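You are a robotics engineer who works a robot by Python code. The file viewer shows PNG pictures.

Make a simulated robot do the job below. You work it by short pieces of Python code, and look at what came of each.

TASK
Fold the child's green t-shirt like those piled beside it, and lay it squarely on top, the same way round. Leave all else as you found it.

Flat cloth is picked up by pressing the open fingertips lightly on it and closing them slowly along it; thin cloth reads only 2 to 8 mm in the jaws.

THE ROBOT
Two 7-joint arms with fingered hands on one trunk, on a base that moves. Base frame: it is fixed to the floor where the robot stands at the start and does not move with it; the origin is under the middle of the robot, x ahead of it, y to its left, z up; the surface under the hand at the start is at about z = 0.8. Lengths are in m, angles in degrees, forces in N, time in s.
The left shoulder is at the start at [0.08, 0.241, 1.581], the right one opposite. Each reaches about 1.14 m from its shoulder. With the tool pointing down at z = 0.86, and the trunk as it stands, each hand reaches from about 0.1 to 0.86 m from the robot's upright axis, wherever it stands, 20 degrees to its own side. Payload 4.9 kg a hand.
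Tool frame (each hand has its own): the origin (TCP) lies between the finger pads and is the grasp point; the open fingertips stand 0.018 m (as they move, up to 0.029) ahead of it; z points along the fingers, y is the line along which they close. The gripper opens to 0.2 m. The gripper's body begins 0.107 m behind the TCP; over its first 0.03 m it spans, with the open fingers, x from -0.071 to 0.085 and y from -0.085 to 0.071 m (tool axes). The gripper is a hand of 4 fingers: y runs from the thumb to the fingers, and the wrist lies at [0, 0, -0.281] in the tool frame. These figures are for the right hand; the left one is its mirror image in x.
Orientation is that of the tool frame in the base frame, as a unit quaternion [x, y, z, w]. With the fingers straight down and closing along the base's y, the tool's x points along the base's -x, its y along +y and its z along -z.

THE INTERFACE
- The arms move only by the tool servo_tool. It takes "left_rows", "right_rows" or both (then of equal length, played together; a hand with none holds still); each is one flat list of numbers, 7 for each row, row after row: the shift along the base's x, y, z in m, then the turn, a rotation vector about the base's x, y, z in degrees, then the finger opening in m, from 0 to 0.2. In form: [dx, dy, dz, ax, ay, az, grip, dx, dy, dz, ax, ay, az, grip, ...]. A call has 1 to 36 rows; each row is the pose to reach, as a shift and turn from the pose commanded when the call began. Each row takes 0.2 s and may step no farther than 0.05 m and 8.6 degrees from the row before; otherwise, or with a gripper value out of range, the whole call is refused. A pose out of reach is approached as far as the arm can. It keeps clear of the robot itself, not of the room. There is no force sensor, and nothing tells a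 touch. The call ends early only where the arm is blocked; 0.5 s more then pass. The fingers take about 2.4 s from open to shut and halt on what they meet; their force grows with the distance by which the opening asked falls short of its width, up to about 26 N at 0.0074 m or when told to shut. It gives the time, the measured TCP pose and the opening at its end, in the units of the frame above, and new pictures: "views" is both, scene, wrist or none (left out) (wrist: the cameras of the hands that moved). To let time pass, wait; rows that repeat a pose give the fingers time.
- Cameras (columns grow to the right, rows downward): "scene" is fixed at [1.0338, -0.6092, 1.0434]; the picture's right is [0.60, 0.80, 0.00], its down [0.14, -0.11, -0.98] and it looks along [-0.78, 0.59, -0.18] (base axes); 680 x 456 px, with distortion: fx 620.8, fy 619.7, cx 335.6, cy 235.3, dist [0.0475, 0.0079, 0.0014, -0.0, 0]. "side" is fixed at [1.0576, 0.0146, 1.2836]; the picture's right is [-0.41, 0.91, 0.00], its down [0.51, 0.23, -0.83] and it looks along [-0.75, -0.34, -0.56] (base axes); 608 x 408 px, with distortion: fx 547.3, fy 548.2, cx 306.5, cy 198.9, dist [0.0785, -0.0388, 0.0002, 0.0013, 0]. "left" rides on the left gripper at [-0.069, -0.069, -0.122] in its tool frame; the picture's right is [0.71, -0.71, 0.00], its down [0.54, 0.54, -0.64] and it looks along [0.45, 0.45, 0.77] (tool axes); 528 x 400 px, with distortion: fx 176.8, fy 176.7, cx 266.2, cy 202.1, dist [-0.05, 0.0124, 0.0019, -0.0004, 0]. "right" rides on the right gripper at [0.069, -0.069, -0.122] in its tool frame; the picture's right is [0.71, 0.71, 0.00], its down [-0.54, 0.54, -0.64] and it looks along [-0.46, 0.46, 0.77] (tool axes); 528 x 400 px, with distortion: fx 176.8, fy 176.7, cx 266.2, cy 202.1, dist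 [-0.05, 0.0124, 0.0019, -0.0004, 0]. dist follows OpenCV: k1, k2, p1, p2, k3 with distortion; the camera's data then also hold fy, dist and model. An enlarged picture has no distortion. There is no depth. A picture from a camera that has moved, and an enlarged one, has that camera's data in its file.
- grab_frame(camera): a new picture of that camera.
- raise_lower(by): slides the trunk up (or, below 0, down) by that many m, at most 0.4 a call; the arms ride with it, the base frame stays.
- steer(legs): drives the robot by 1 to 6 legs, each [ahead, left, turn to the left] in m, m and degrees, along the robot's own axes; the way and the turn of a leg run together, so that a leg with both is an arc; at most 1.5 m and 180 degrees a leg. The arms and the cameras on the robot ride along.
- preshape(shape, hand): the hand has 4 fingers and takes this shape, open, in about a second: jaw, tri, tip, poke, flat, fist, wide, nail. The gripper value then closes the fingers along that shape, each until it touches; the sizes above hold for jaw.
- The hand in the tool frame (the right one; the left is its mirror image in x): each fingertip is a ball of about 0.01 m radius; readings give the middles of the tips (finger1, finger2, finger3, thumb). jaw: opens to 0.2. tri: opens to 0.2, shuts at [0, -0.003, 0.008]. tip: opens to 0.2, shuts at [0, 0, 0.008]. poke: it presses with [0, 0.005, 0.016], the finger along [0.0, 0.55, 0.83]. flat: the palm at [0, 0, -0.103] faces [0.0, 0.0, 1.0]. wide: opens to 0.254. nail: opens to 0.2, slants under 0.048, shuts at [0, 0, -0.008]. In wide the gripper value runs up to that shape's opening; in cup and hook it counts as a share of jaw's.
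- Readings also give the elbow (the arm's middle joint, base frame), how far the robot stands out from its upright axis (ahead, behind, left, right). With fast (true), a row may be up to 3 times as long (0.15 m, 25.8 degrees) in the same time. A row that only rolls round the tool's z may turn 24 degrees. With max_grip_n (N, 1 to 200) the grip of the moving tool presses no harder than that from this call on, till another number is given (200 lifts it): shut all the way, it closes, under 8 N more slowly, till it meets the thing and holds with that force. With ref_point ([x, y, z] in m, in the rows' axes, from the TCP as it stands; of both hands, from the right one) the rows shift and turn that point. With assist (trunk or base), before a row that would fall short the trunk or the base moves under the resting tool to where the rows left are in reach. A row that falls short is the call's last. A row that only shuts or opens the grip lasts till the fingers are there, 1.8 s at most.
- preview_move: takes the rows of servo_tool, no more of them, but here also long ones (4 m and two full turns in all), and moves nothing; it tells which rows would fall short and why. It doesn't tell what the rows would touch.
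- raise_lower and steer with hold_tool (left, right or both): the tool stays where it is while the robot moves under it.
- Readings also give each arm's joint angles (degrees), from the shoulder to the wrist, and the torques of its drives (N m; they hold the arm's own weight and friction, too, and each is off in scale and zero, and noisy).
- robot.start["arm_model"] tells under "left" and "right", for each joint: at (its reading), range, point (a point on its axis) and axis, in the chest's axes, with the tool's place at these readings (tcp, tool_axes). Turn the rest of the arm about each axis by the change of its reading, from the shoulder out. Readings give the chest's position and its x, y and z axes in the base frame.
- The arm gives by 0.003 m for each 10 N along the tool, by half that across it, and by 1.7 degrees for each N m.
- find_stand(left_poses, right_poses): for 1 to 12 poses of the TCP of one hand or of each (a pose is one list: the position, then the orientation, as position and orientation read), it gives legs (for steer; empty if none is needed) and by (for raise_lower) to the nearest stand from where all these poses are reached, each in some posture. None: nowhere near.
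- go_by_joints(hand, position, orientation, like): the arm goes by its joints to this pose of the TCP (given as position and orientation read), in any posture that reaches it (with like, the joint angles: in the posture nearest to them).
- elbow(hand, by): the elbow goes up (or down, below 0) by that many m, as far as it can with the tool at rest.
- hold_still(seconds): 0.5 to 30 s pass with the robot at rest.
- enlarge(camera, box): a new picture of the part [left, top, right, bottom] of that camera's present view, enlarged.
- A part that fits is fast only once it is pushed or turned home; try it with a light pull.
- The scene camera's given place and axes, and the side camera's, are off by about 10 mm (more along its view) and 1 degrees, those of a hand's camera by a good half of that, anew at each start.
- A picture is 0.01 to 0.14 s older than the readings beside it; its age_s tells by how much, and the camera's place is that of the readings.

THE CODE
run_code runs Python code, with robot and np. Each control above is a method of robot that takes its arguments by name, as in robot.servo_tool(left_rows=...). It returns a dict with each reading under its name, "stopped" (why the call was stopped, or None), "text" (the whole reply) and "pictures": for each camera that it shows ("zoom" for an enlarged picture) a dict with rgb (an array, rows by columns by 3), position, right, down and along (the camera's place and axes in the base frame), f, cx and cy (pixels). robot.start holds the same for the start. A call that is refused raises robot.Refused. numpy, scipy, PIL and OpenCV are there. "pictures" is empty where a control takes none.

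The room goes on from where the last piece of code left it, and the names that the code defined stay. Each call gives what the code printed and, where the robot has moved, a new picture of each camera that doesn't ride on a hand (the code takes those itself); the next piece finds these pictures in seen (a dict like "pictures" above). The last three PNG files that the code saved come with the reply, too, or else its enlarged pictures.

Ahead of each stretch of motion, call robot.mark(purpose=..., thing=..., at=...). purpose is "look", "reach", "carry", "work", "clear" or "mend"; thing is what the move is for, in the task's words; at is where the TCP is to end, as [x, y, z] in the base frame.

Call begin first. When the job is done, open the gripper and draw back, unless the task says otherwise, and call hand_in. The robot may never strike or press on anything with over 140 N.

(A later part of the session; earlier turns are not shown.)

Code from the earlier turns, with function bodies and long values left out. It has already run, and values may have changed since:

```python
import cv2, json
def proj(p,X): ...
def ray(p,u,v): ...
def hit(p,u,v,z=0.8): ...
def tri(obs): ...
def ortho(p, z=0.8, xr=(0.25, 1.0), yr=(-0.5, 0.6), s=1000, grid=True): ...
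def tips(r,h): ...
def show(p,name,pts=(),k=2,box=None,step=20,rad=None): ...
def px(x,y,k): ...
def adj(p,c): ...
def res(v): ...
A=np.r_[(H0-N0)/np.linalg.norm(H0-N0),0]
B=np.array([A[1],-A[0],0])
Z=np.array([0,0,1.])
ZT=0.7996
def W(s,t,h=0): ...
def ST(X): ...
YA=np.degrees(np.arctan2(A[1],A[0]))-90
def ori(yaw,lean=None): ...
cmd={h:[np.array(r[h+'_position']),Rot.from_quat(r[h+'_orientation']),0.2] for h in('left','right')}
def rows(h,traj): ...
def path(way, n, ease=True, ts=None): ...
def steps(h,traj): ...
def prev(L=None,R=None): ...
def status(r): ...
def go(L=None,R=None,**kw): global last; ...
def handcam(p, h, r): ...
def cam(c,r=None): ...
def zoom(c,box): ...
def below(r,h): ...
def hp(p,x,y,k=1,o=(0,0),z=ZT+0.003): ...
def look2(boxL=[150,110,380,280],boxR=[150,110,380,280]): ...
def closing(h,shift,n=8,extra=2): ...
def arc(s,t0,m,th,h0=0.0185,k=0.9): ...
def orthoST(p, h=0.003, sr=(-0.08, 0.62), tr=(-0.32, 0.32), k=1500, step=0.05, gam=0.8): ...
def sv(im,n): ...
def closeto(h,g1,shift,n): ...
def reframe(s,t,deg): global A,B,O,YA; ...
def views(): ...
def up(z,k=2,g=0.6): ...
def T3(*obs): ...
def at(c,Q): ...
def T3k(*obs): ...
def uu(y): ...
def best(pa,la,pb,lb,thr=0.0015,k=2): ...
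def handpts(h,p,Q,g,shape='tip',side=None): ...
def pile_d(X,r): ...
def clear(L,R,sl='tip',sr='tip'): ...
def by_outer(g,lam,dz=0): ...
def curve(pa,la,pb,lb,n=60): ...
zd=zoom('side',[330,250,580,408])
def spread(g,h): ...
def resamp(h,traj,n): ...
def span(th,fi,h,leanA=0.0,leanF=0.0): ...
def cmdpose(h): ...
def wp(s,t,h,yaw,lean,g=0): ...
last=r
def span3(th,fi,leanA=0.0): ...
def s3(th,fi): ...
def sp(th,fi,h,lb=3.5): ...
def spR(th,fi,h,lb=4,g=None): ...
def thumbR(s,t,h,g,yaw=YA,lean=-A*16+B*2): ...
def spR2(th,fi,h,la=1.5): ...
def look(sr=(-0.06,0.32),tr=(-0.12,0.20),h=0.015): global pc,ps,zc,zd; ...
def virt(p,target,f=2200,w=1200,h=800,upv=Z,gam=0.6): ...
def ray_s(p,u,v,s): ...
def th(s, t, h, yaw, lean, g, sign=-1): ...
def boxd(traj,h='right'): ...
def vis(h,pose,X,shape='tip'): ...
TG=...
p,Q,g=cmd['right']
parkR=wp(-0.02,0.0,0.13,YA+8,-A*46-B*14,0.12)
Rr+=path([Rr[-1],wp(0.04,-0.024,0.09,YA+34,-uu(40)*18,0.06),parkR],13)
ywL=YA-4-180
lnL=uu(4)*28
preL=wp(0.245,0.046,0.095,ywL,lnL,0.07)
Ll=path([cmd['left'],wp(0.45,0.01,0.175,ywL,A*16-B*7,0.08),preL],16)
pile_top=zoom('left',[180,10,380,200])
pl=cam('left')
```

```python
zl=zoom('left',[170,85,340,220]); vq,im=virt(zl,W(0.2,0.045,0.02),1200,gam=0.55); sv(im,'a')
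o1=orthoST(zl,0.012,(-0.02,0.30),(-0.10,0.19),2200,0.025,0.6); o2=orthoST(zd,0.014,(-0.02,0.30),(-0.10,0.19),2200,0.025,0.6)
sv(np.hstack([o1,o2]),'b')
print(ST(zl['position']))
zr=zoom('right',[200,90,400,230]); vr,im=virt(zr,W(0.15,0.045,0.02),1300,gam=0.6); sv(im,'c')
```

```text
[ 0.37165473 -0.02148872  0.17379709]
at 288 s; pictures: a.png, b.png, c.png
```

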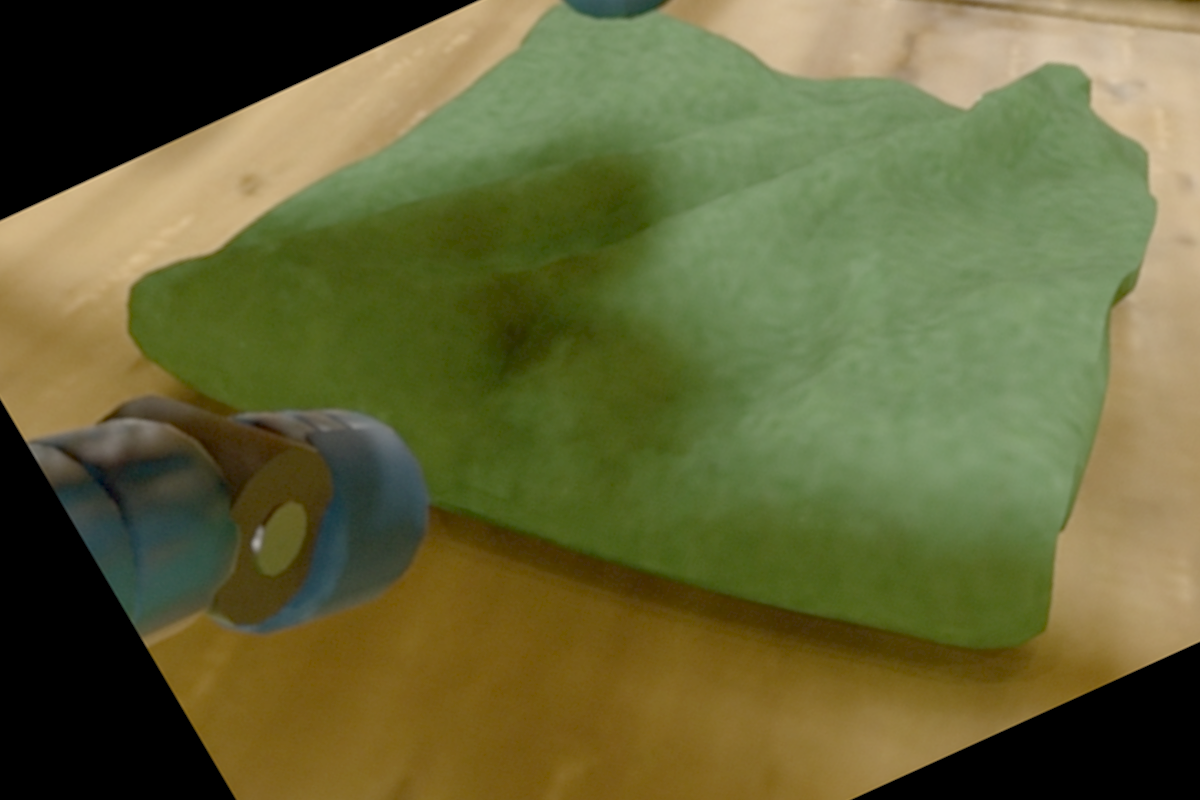

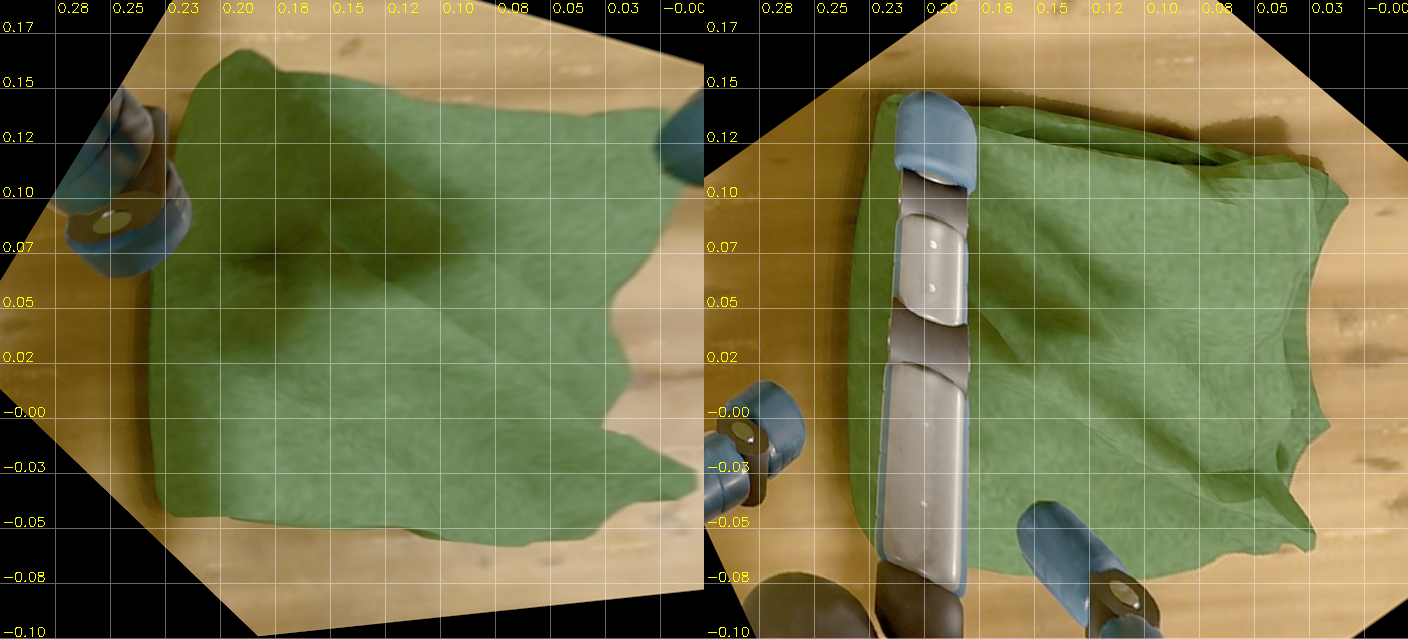

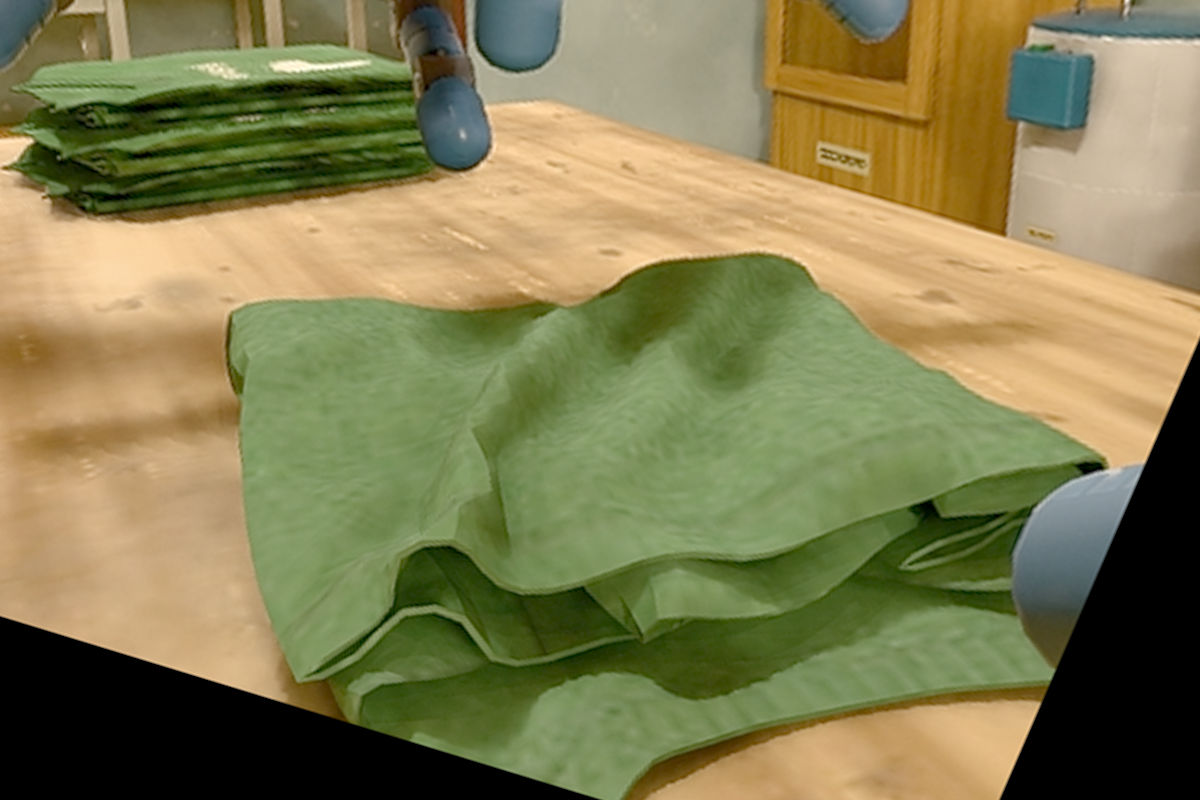

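```python
lnL=uu(4)*32
def tL(s,h,g): return th(s,0.047+(s-0.21)*0.07,h,ywL,lnL,g)
L1=path([cmd['left'],tL(0.264,0.035,0.066),tL(0.256,0.0145,0.062)],5)
L2=[tL(0.248,0.0140,0.053),tL(0.240,0.0140,0.044),tL(0.232,0.0140,0.035),tL(0.224,0.0145,0.028),tL(0.217,0.0150,0.022)]
print(steps('left',L1+L2)); o=clear(L1+L2,None)
robot.mark(purpose='reach',thing="green t-shirt (fold edge)",at=[float(x) for x in L2[-1][0]])
go(L1+L2,None)
print(ST(tips(last,'left')[3]),ST(tips(last,'left')[1]))
look()
zl=zoom('left',[170,85,400,260]); vq,im=virt(zl,W(0.22,0.045,0.02),1000,gam=0.55); sv(im,'b')
```

```text
(np.float64(0.0157), np.float64(1.5))
hands [154, 153, 154, 154, 154, 153, 152, 152, 149, 147]
pile [166, 161, 155, 153, 151, 154, 157, 160, 165, 168]
lowL [51, 37, 22, 9, 0, 0, 0, 0, 0, 1]
lowR [69, 69, 69, 69, 69, 69, 69, 69, 69, 69]
t 290.3 stopped None
left [ 0.6511 -0.1577  0.8277] st [0.2024 0.0457 0.0281] err [-1.  -0.9 -4.8] ang 0.2 gap 0.0212
  tips [[-0.1295, -0.0006, -0.0007], [0.0006, 0.0055, -0.003], [0.1285, 0.0, 0.0], [-0.0005, -0.0144, 0.0023]] tipz [0.0287 0.0336 0.0277 0.0185]
  q [-15.8, 28.0, -11.7, 61.8, 37.0, -83.3, -80.8] tq [-1.36, 28.78, 1.54, 10.76, 1.12, -0.45, -0.01] elb [0.3122, 0.1647, 1.1152]
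right [ 0.5603 -0.3744  0.9304] st [-0.0276 -0.0025  0.1308] err [-1.1 -1.7 -4.5] ang 0.2 gap 0.1189
  tips [[0.1441, -0.0003, -0.0119], [0.0001, 0.069, 0.0084], [-0.1462, 0.0002, -0.0134], [0.0005, -0.0686, 0.0083]] tipz [0.0937 0.1716 0.1854 0.0789]
  q [25.1, 5.8, 15.7, 100.0, 48.7, -110.1, -111.9] tq [-0.71, 18.97, 1.42, 15.62, 1.59, -0.01, -0.06] elb [0.1543, -0.2854, 1.0512]
[0.21336075 0.04598459 0.01852178] [0.19924547 0.0461434  0.03355652]
at 290 s; pictures: scene, side, a.png, b.png
```

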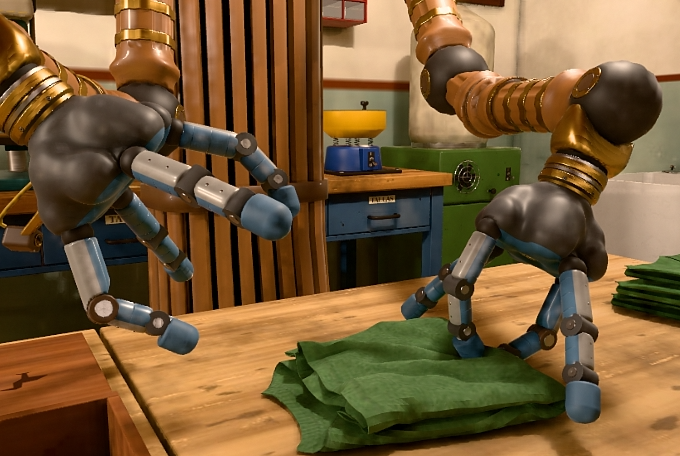

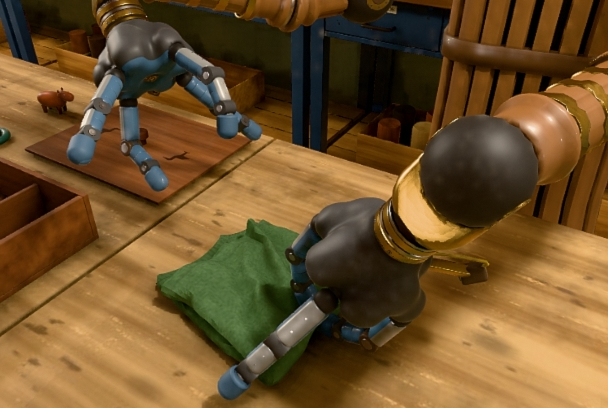

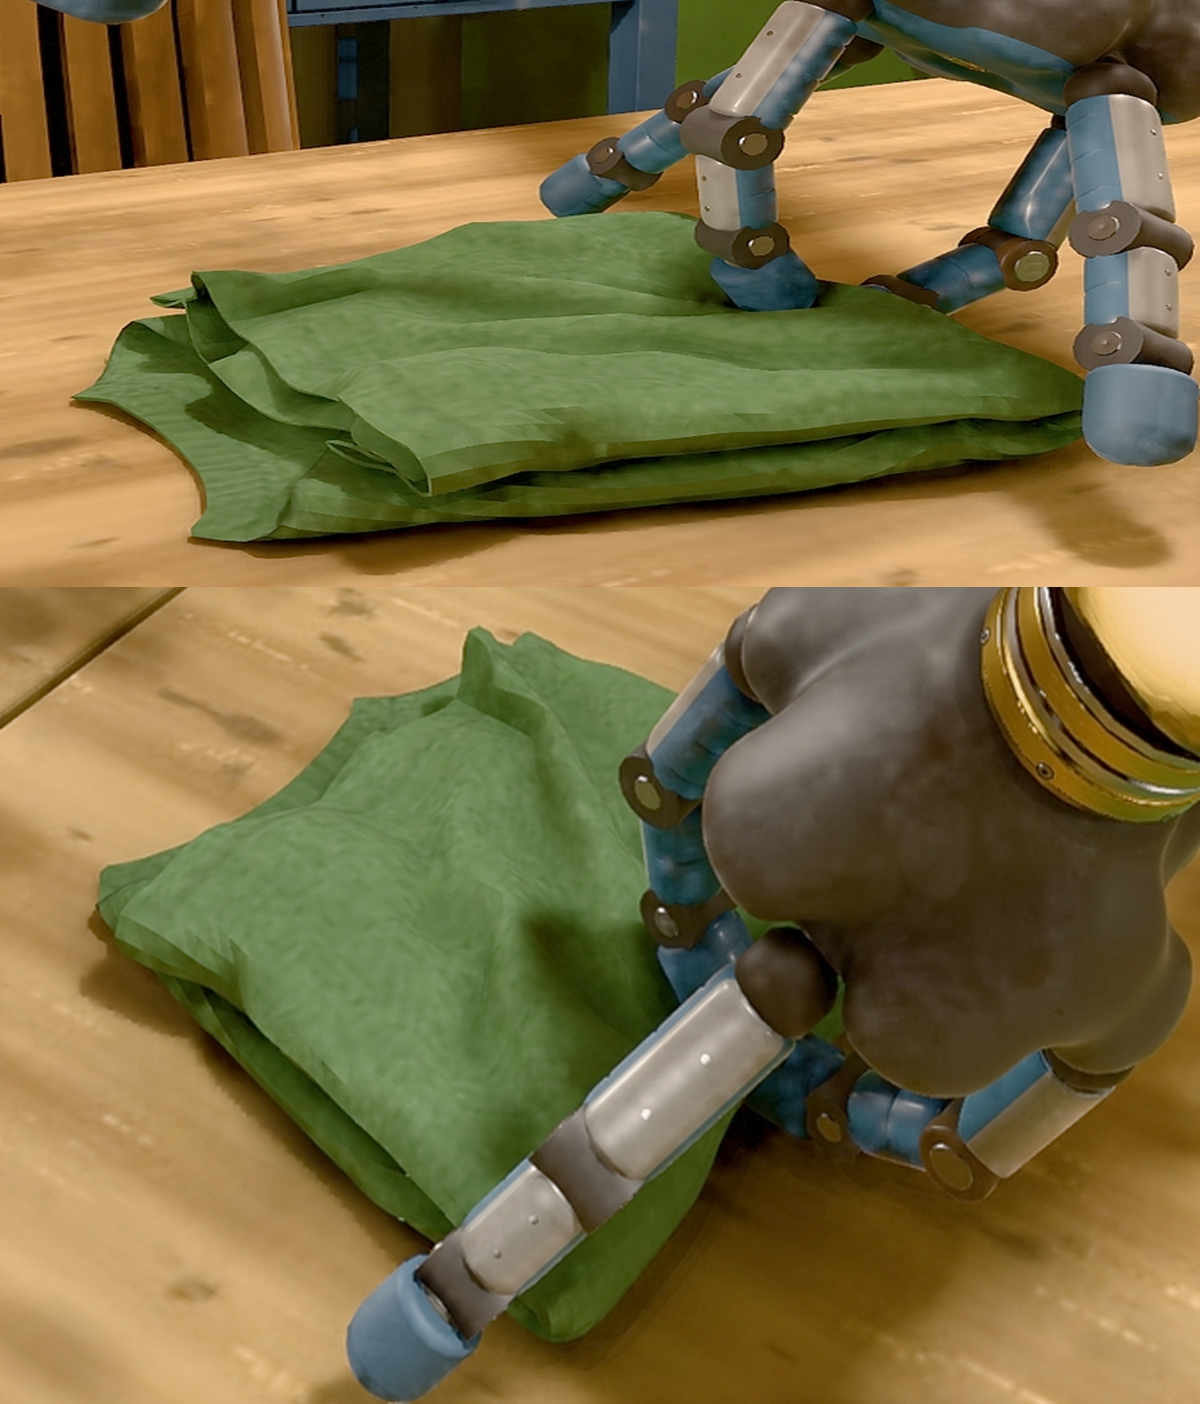

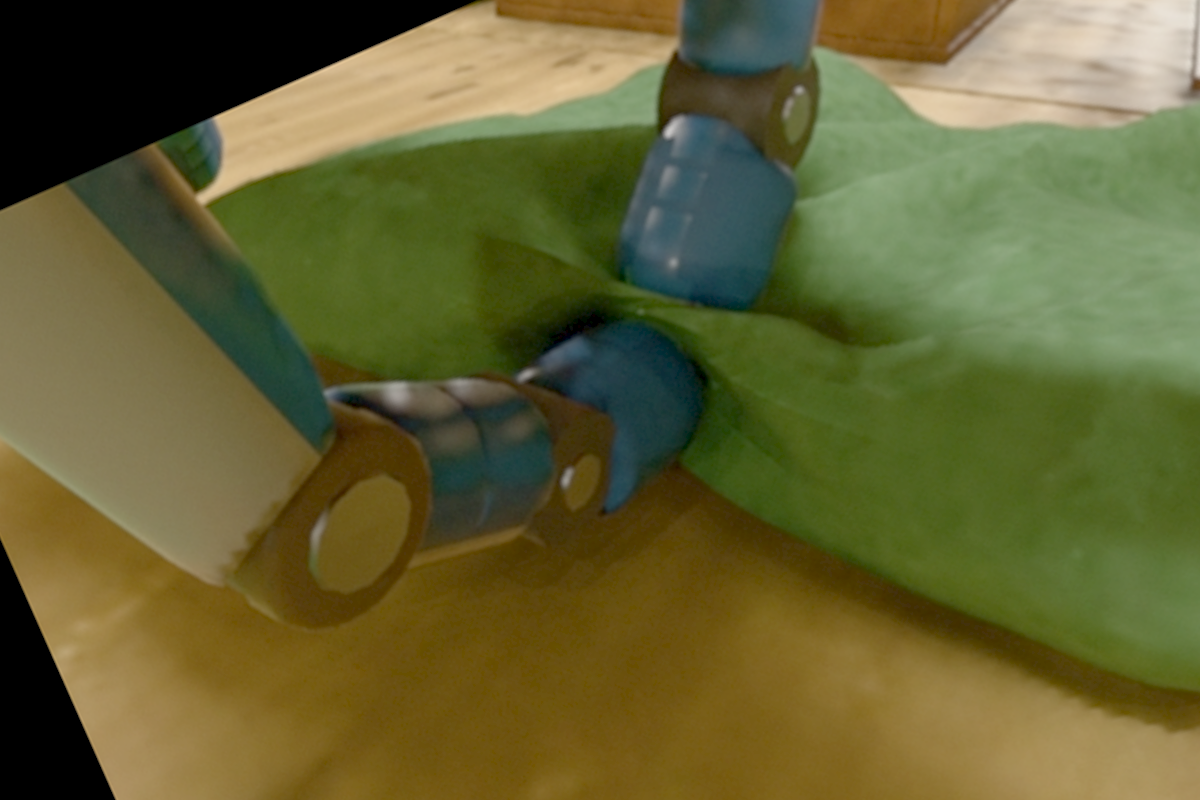

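```python
p,Q,g=cmd['left']
L1=[(p+Z*0.001,Q,0.008),(p+Z*0.002,Q,0.0)]
L1+=path([L1[-1],wp(0.198,0.046,0.055,ywL,uu(4)*30,0),wp(0.19,0.046,0.088,ywL,uu(4)*26,0)],6)
robot.mark(purpose='carry',thing="green t-shirt (folded)",at=[float(x) for x in L1[-1][0]])
go(L1,None)
look()
zl=zoom('left',[130,60,420,280]); vq,im=virt(zl,W(0.19,0.045,0.05),900,gam=0.55); sv(im,'b')
zr=zoom('right',[200,90,400,230]); vr,im=virt(zr,W(0.15,0.045,0.04),1300,gam=0.6); sv(im,'c')
```

```text
t 292.4 stopped None
left [ 0.6482 -0.1674  0.89  ] st [0.1923 0.0447 0.0904] err [-1.7 -0.9 -4.8] ang 0.3 gap 0.01
  tips [[-0.1161, -0.0006, 0.0056], [-0.0001, 0.0062, 0.0038], [0.1157, -0.0004, 0.0064], [0.0, -0.0125, 0.0072]] tipz [0.0855 0.0897 0.0841 0.0785]
  q [-16.8, 29.0, -14.1, 71.1, 31.9, -91.8, -72.4] tq [-1.01, 29.2, 2.13, 10.36, 1.0, -0.44, 0.01] elb [0.3159, 0.1567, 1.1214]
right [ 0.5604 -0.3745  0.9303] st [-0.0277 -0.0024  0.1307] err [-1.  -1.8 -4.6] ang 0.3 gap 0.1189
  tips [[0.1441, -0.0003, -0.0119], [0.0001, 0.069, 0.0084], [-0.1462, 0.0002, -0.0134], [0.0005, -0.0686, 0.0083]] tipz [0.0939 0.1717 0.1851 0.0787]
  q [25.1, 5.8, 15.7, 100.1, 48.7, -110.1, -111.9] tq [-0.07, 19.44, 1.94, 15.68, 1.52, 0.03, -0.06] elb [0.1538, -0.2875, 1.0482]
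at 293 s; pictures: scene, side, a.png, b.png, c.png
```

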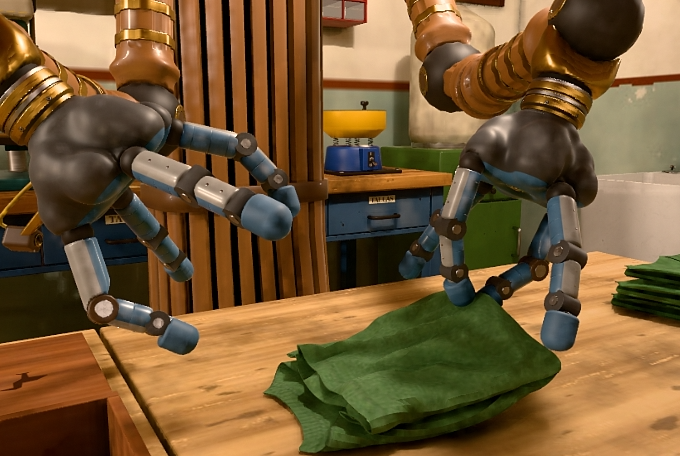

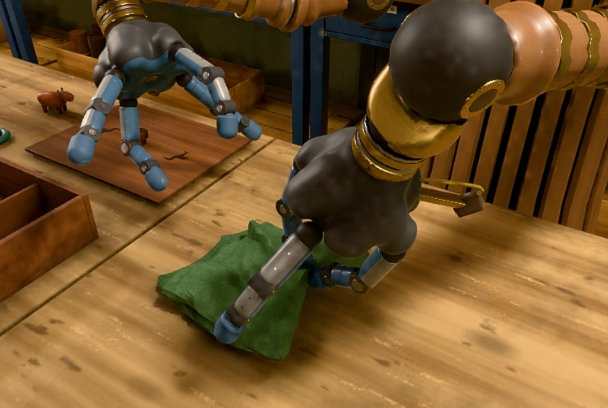

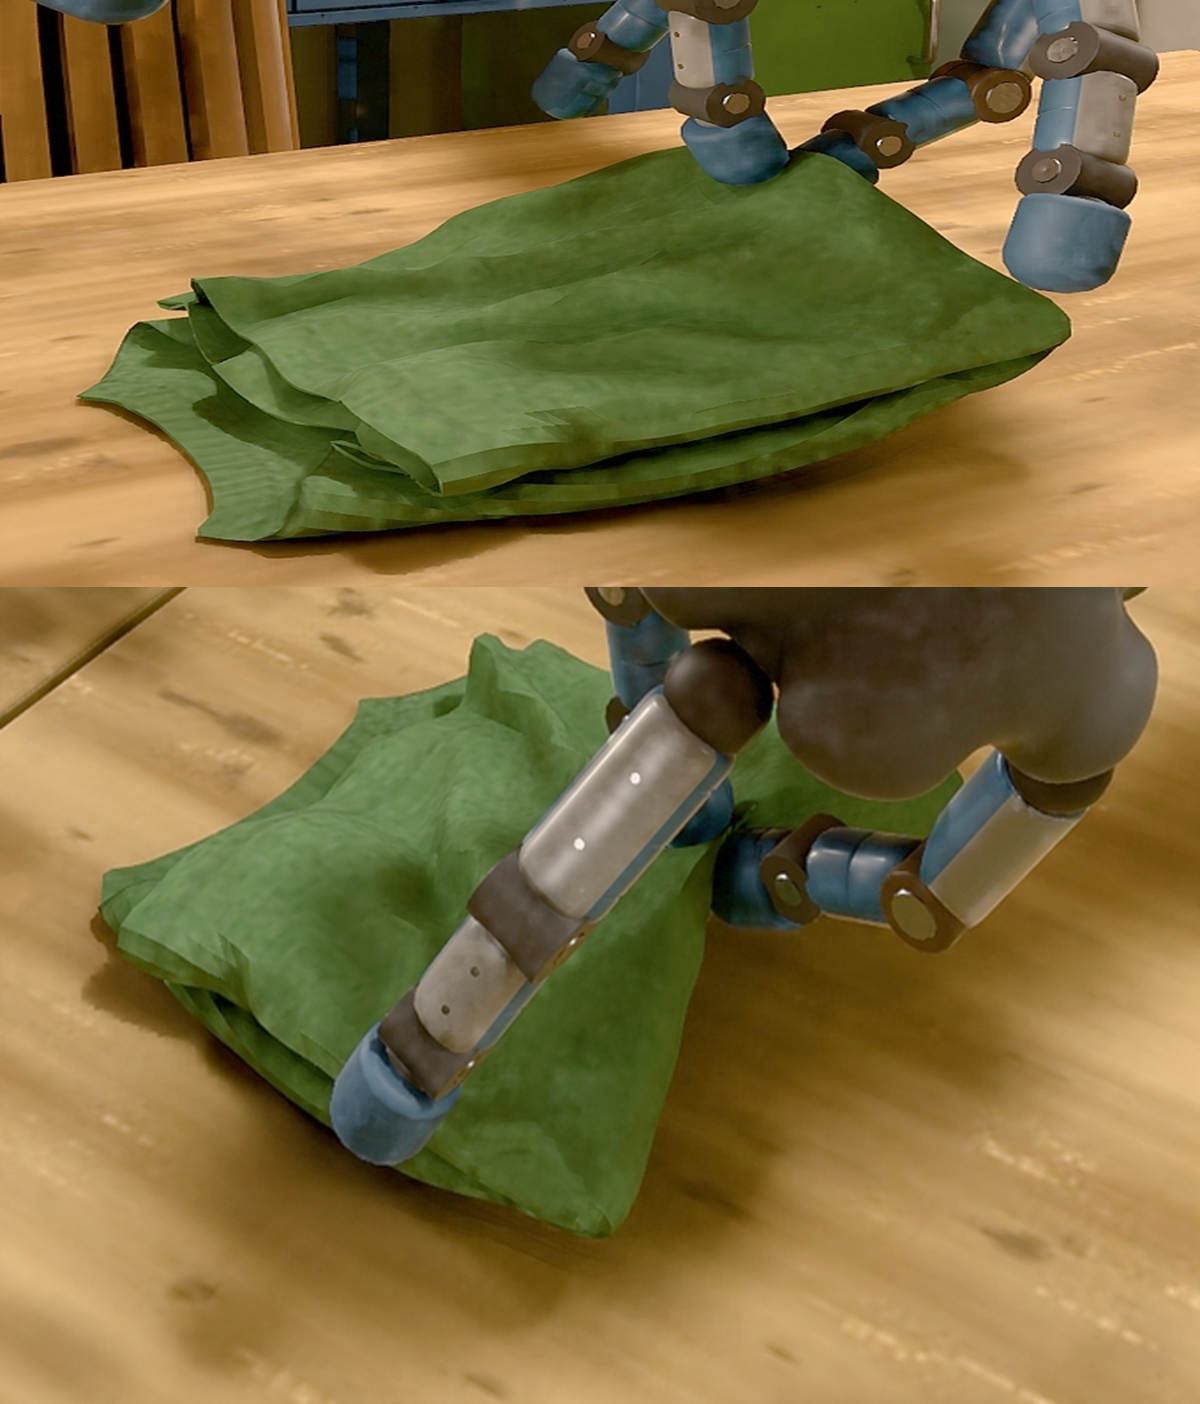

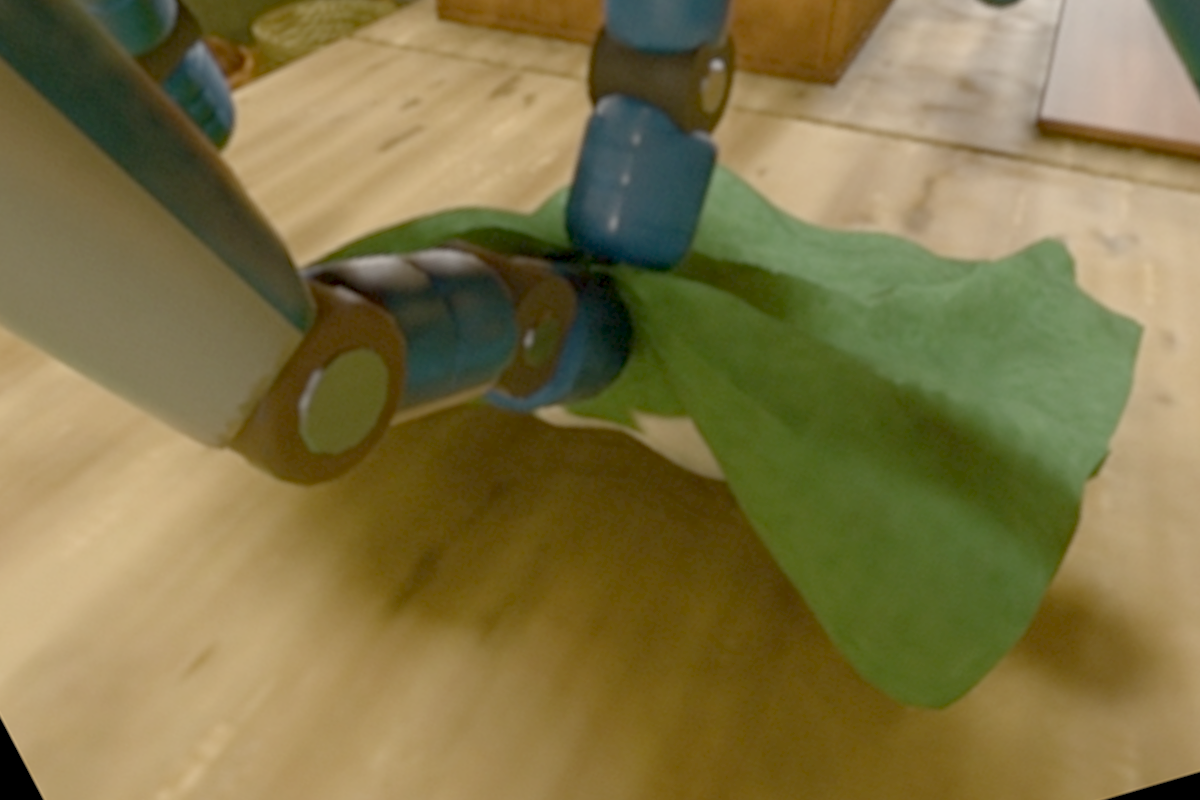

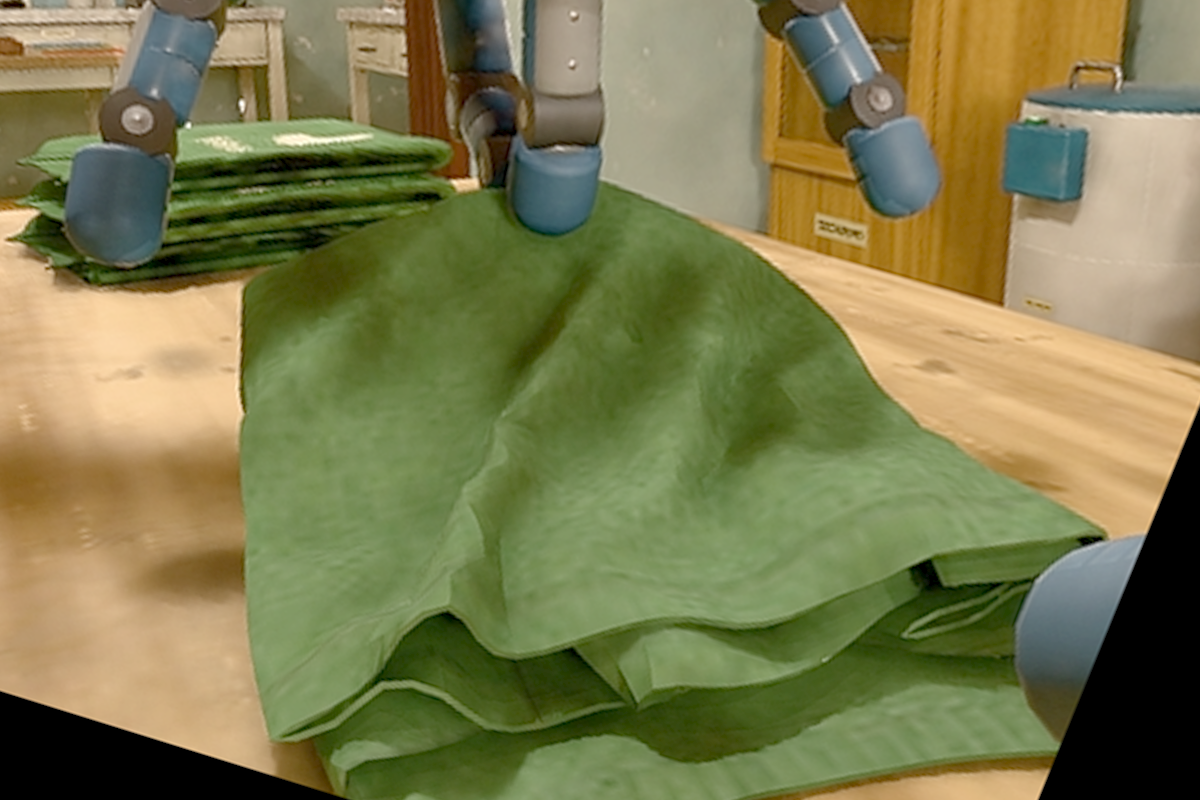

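```python
L1=path([cmd['left'],wp(0.178,0.045,0.145,ywL,uu(4)*17,0),wp(0.172,0.044,0.205,ywL,uu(4)*8,0)],9)
print(steps('left',L1)); o=clear(L1,None)
go(L1,None)
zc=zoom('scene',[250,130,620,456]); zd=zoom('side',[140,100,480,400])
sv(np.hstack([cv2.resize(up(zc,1,0.7),(1000,670)),cv2.resize(up(zd,1,0.7),(1000,671))[:670]]),'a')
zl=zoom('left',[130,60,420,280]); sv(up(zl,2,0.55),'b')
zr=zoom('right',[180,80,430,280]); vr,im=virt(zr,W(0.15,0.045,0.1),900,gam=0.6); sv(im,'c')
```

```text
(np.float64(0.0165), np.float64(2.5))
hands [117, 112, 108, 105, 104, 104, 105, 107, 108]
pile [224, 238, 254, 273, 292, 310, 327, 336, 343]
lowL [78, 90, 105, 121, 137, 154, 168, 181, 190]
lowR [69, 69, 69, 69, 69, 69, 69, 69, 69]
t 294.8 stopped None
left [ 0.6426 -0.1846  1.0105] st [0.1743 0.0425 0.2109] err [-1.3  1.5 -2. ] ang 0.2 gap 0.0099
  tips [[-0.1161, -0.0006, 0.0056], [-0.0001, 0.0062, 0.0038], [0.1157, -0.0004, 0.0064], [0.0, -0.0125, 0.0072]] tipz [0.2055 0.208  0.2042 0.2021]
  q [-21.2, 37.3, -20.6, 79.2, 20.9, -110.0, -58.8] tq [-1.15, 31.93, 3.43, 9.81, 0.4, -0.67, 0.01] elb [0.3583, 0.1199, 1.1601]
right [ 0.5602 -0.3744  0.9304] st [-0.0276 -0.0026  0.1308] err [-1.2 -1.7 -4.5] ang 0.3 gap 0.1189
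  tips [[0.1441, -0.0003, -0.0119], [0.0001, 0.069, 0.0084], [-0.1462, 0.0002, -0.0134], [0.0005, -0.0686, 0.0083]] tipz [0.094  0.1718 0.1852 0.0788]
  q [25.1, 5.7, 15.7, 100.1, 48.7, -110.1, -111.9] tq [-0.47, 19.16, 0.94, 16.17, 1.61, 0.0, -0.02] elb [0.1538, -0.2875, 1.0482]
at 295 s; pictures: scene, side, a.png, b.png, c.png
```

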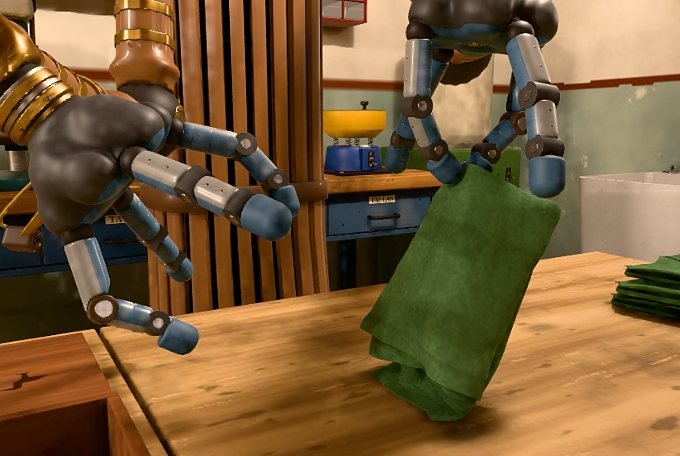

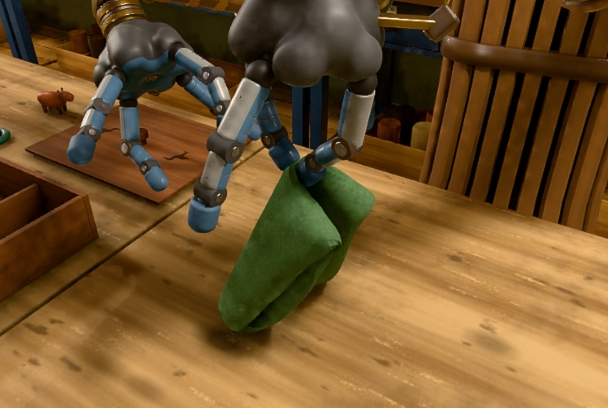

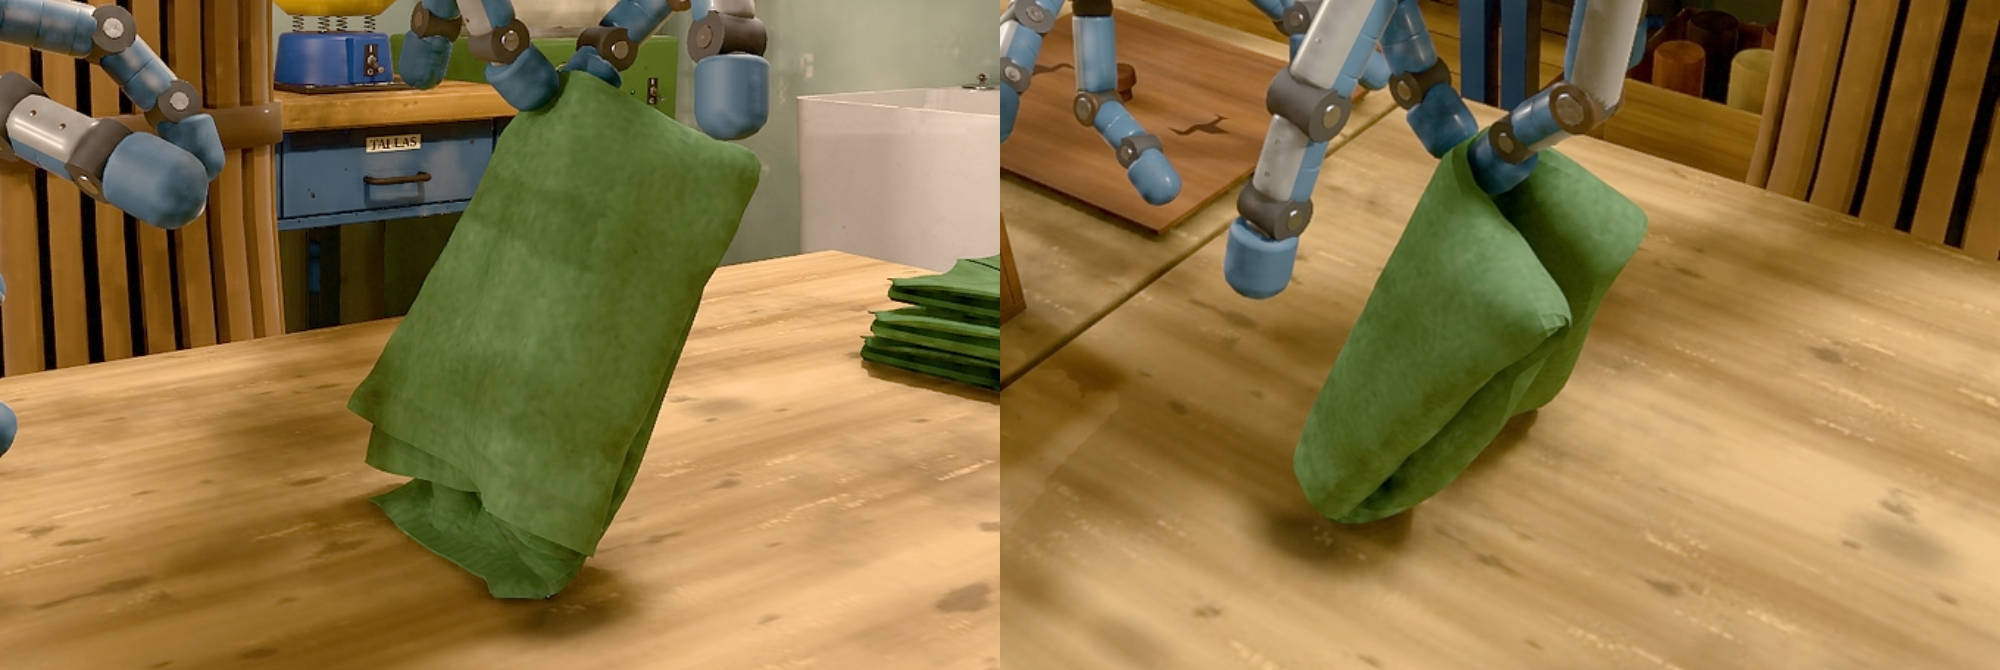

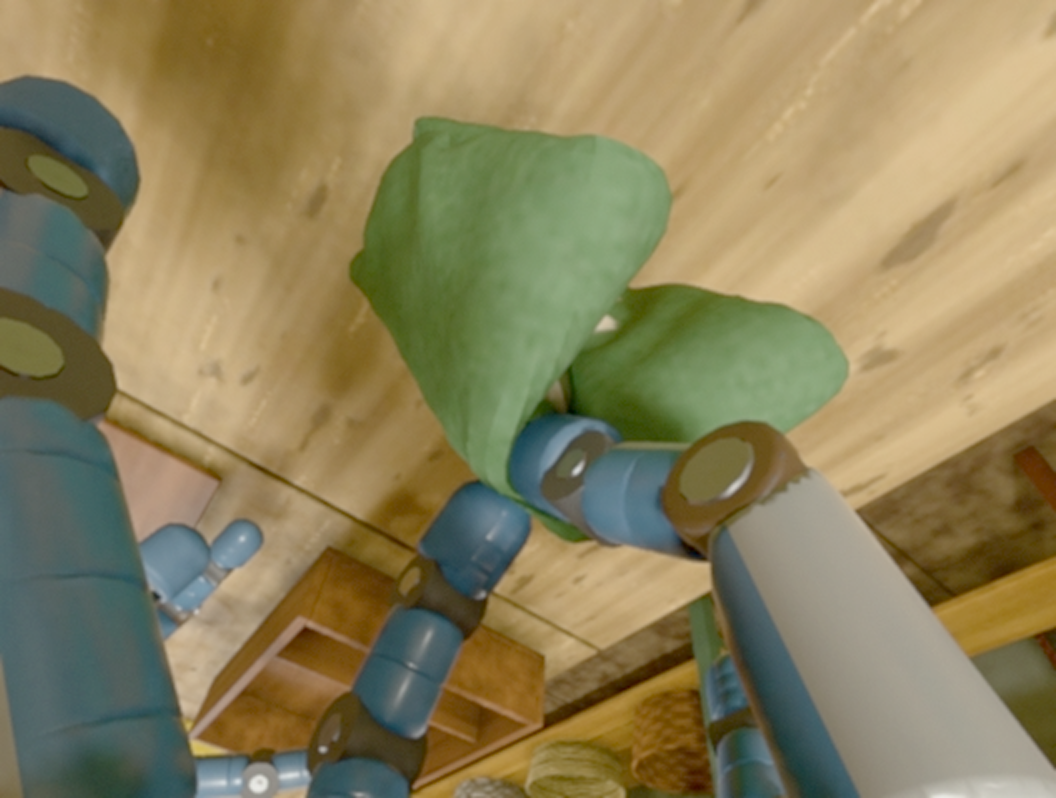

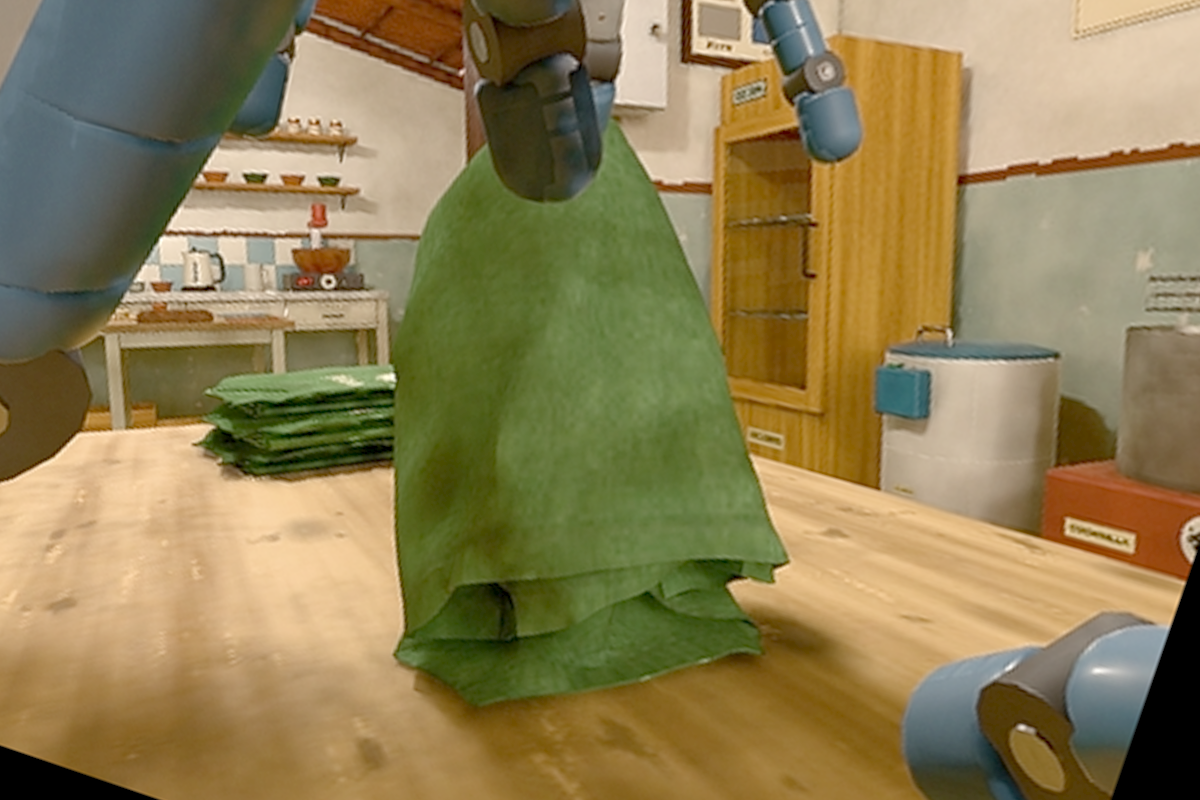

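```python
ywP=-88.5
def bp(x,y,h,yaw,lean,g=0):
    Q=ori(yaw,np.array(lean,float)); return (at(np.array([x,y,ZT+h]),Q),Q,g)
print(ywL, cmd['left'][0])
w=[cmd['left'],bp(0.632,-0.175,0.255,ywL+6,[-1,4,0]),bp(0.585,-0.05,0.285,ywL+45,[-4,2,0]),bp(0.52,0.14,0.285,ywP-15,[-3,0,0]),bp(0.505,0.268,0.275,ywP,[0,0,0])]
L1=path(w,34)
print(steps('left',L1)); o=clear(L1,None); prev(L1,None)
print(robot.preview_move(left_rows=rows('left',[L1[8],L1[16],L1[24],L1[-1],bp(0.60,0.268,0.25,ywP,[0,0,0]),bp(0.7,0.27,0.17,ywP,[0,0,0]),bp(0.80,0.272,0.085,ywP,[0,0,0]),bp(0.80,0.272,0.085,ywP,[10,0,0])]))['text'])
```

```text
-194.87583110552885 [ 0.64394561 -0.18610587  1.01252214]
(np.float64(0.0184), np.float64(4.3))
hands [113, 119, 126, 131, 136, 142, 150, 159, 169, 176, 184, 191, 199, 207, 214, 222, 231, 240, 250, 261, 272, 284, 297, 310, 324, 339, 355, 371, 386, 402, 417, 430, 443, 454]
pile [349, 356, 362, 364, 362, 358, 354, 348, 342, 334, 325, 310, 296, 282, 268, 256, 245, 236, 229, 223, 220, 219, 219, 219, 219, 220, 219, 218, 217, 215, 214, 213, 211, 210]
lowL [202, 217, 231, 240, 245, 249, 253, 257, 261, 264, 266, 268, 269, 270, 270, 270, 270, 270, 270, 270, 270, 270, 270, 270, 270, 270, 270, 269, 268, 266, 265, 263, 262, 261]
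lowR [69, 69, 69, 69, 69, 69, 69, 69, 69, 69, 69, 69, 69, 69, 69, 69, 69, 69, 69, 69, 69, 69, 69, 69, 69, 69, 69, 69, 69, 69, 69, 69, 69, 69]
every row is in reach
left fingertips at the last pose, as now bent (base frame): [[0.507, 0.152, 1.073], [0.51, 0.268, 1.075], [0.501, 0.384, 1.072], [0.491, 0.268, 1.071]]
every row is in reach
left fingertips at the last pose, as now bent (base frame): [[0.802, 0.156, 0.882], [0.806, 0.272, 0.884], [0.796, 0.388, 0.883], [0.786, 0.272, 0.884]]
at 295 s; pictures: scene, side
```

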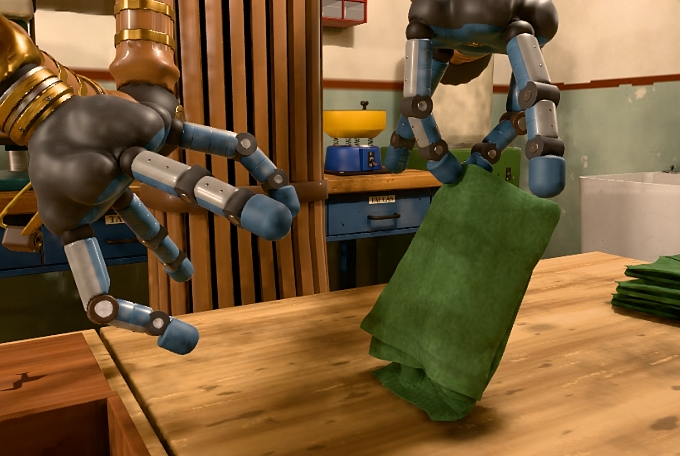

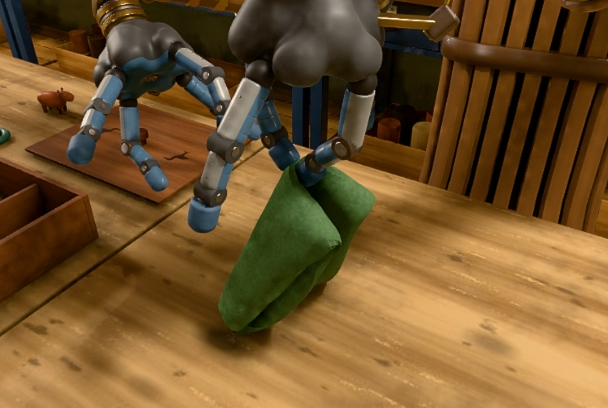

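```python
robot.mark(purpose='carry',thing="green t-shirt (folded) to the pile",at=[0.80,0.272,0.89])
go(L1,None)
def look2():
    global zc,zr,zl,vr
    zc=zoom('scene',[440,70,680,340]); 
    zr=zoom('right',[270,100,430,240]); vr,im=virt(zr,np.array([0.64,0.27,0.93]),2300,1200,800,gam=0.6); sv(im,'a')
    sv(up(zc,1.6,0.65),'b')
    zl=cam('left'); sv(up(zl,2,0.6),'c')
look2()
```

```text
t 303.3 stopped None
left [0.5019 0.2675 1.0782] st [ 0.5918 -0.181   0.2786] err [-3.1 -0.5 -4.4] ang 0.3 gap 0.0099
  tips [[-0.1161, -0.0006, 0.0056], [-0.0028, 0.005, 0.0024], [0.1157, -0.0004, 0.0064], [0.0001, -0.0137, 0.0066]] tipz [0.2733 0.2762 0.2719 0.272 ]
  q [68.1, 70.4, -99.2, 129.9, 69.2, -95.7, 63.6] tq [-1.52, 22.46, 12.75, 3.0, 0.14, -0.78, 0.11] elb [0.2739, 0.6132, 1.335]
right [ 0.5606 -0.3707  0.931 ] st [-0.0239 -0.0029  0.1314] err [-0.8  2.  -3.9] ang 0.2 gap 0.1189
  tips [[0.1441, -0.0003, -0.0119], [0.0001, 0.069, 0.0084], [-0.1462, 0.0002, -0.0134], [0.0005, -0.0686, 0.0083]] tipz [0.0942 0.1722 0.1861 0.0795]
  q [25.2, 5.9, 15.8, 99.9, 48.7, -110.1, -112.0] tq [0.06, 19.4, 0.97, 15.7, 1.56, 0.04, -0.08] elb [0.1546, -0.2879, 1.0496]
at 306 s; pictures: scene, side, a.png, b.png, c.png
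```

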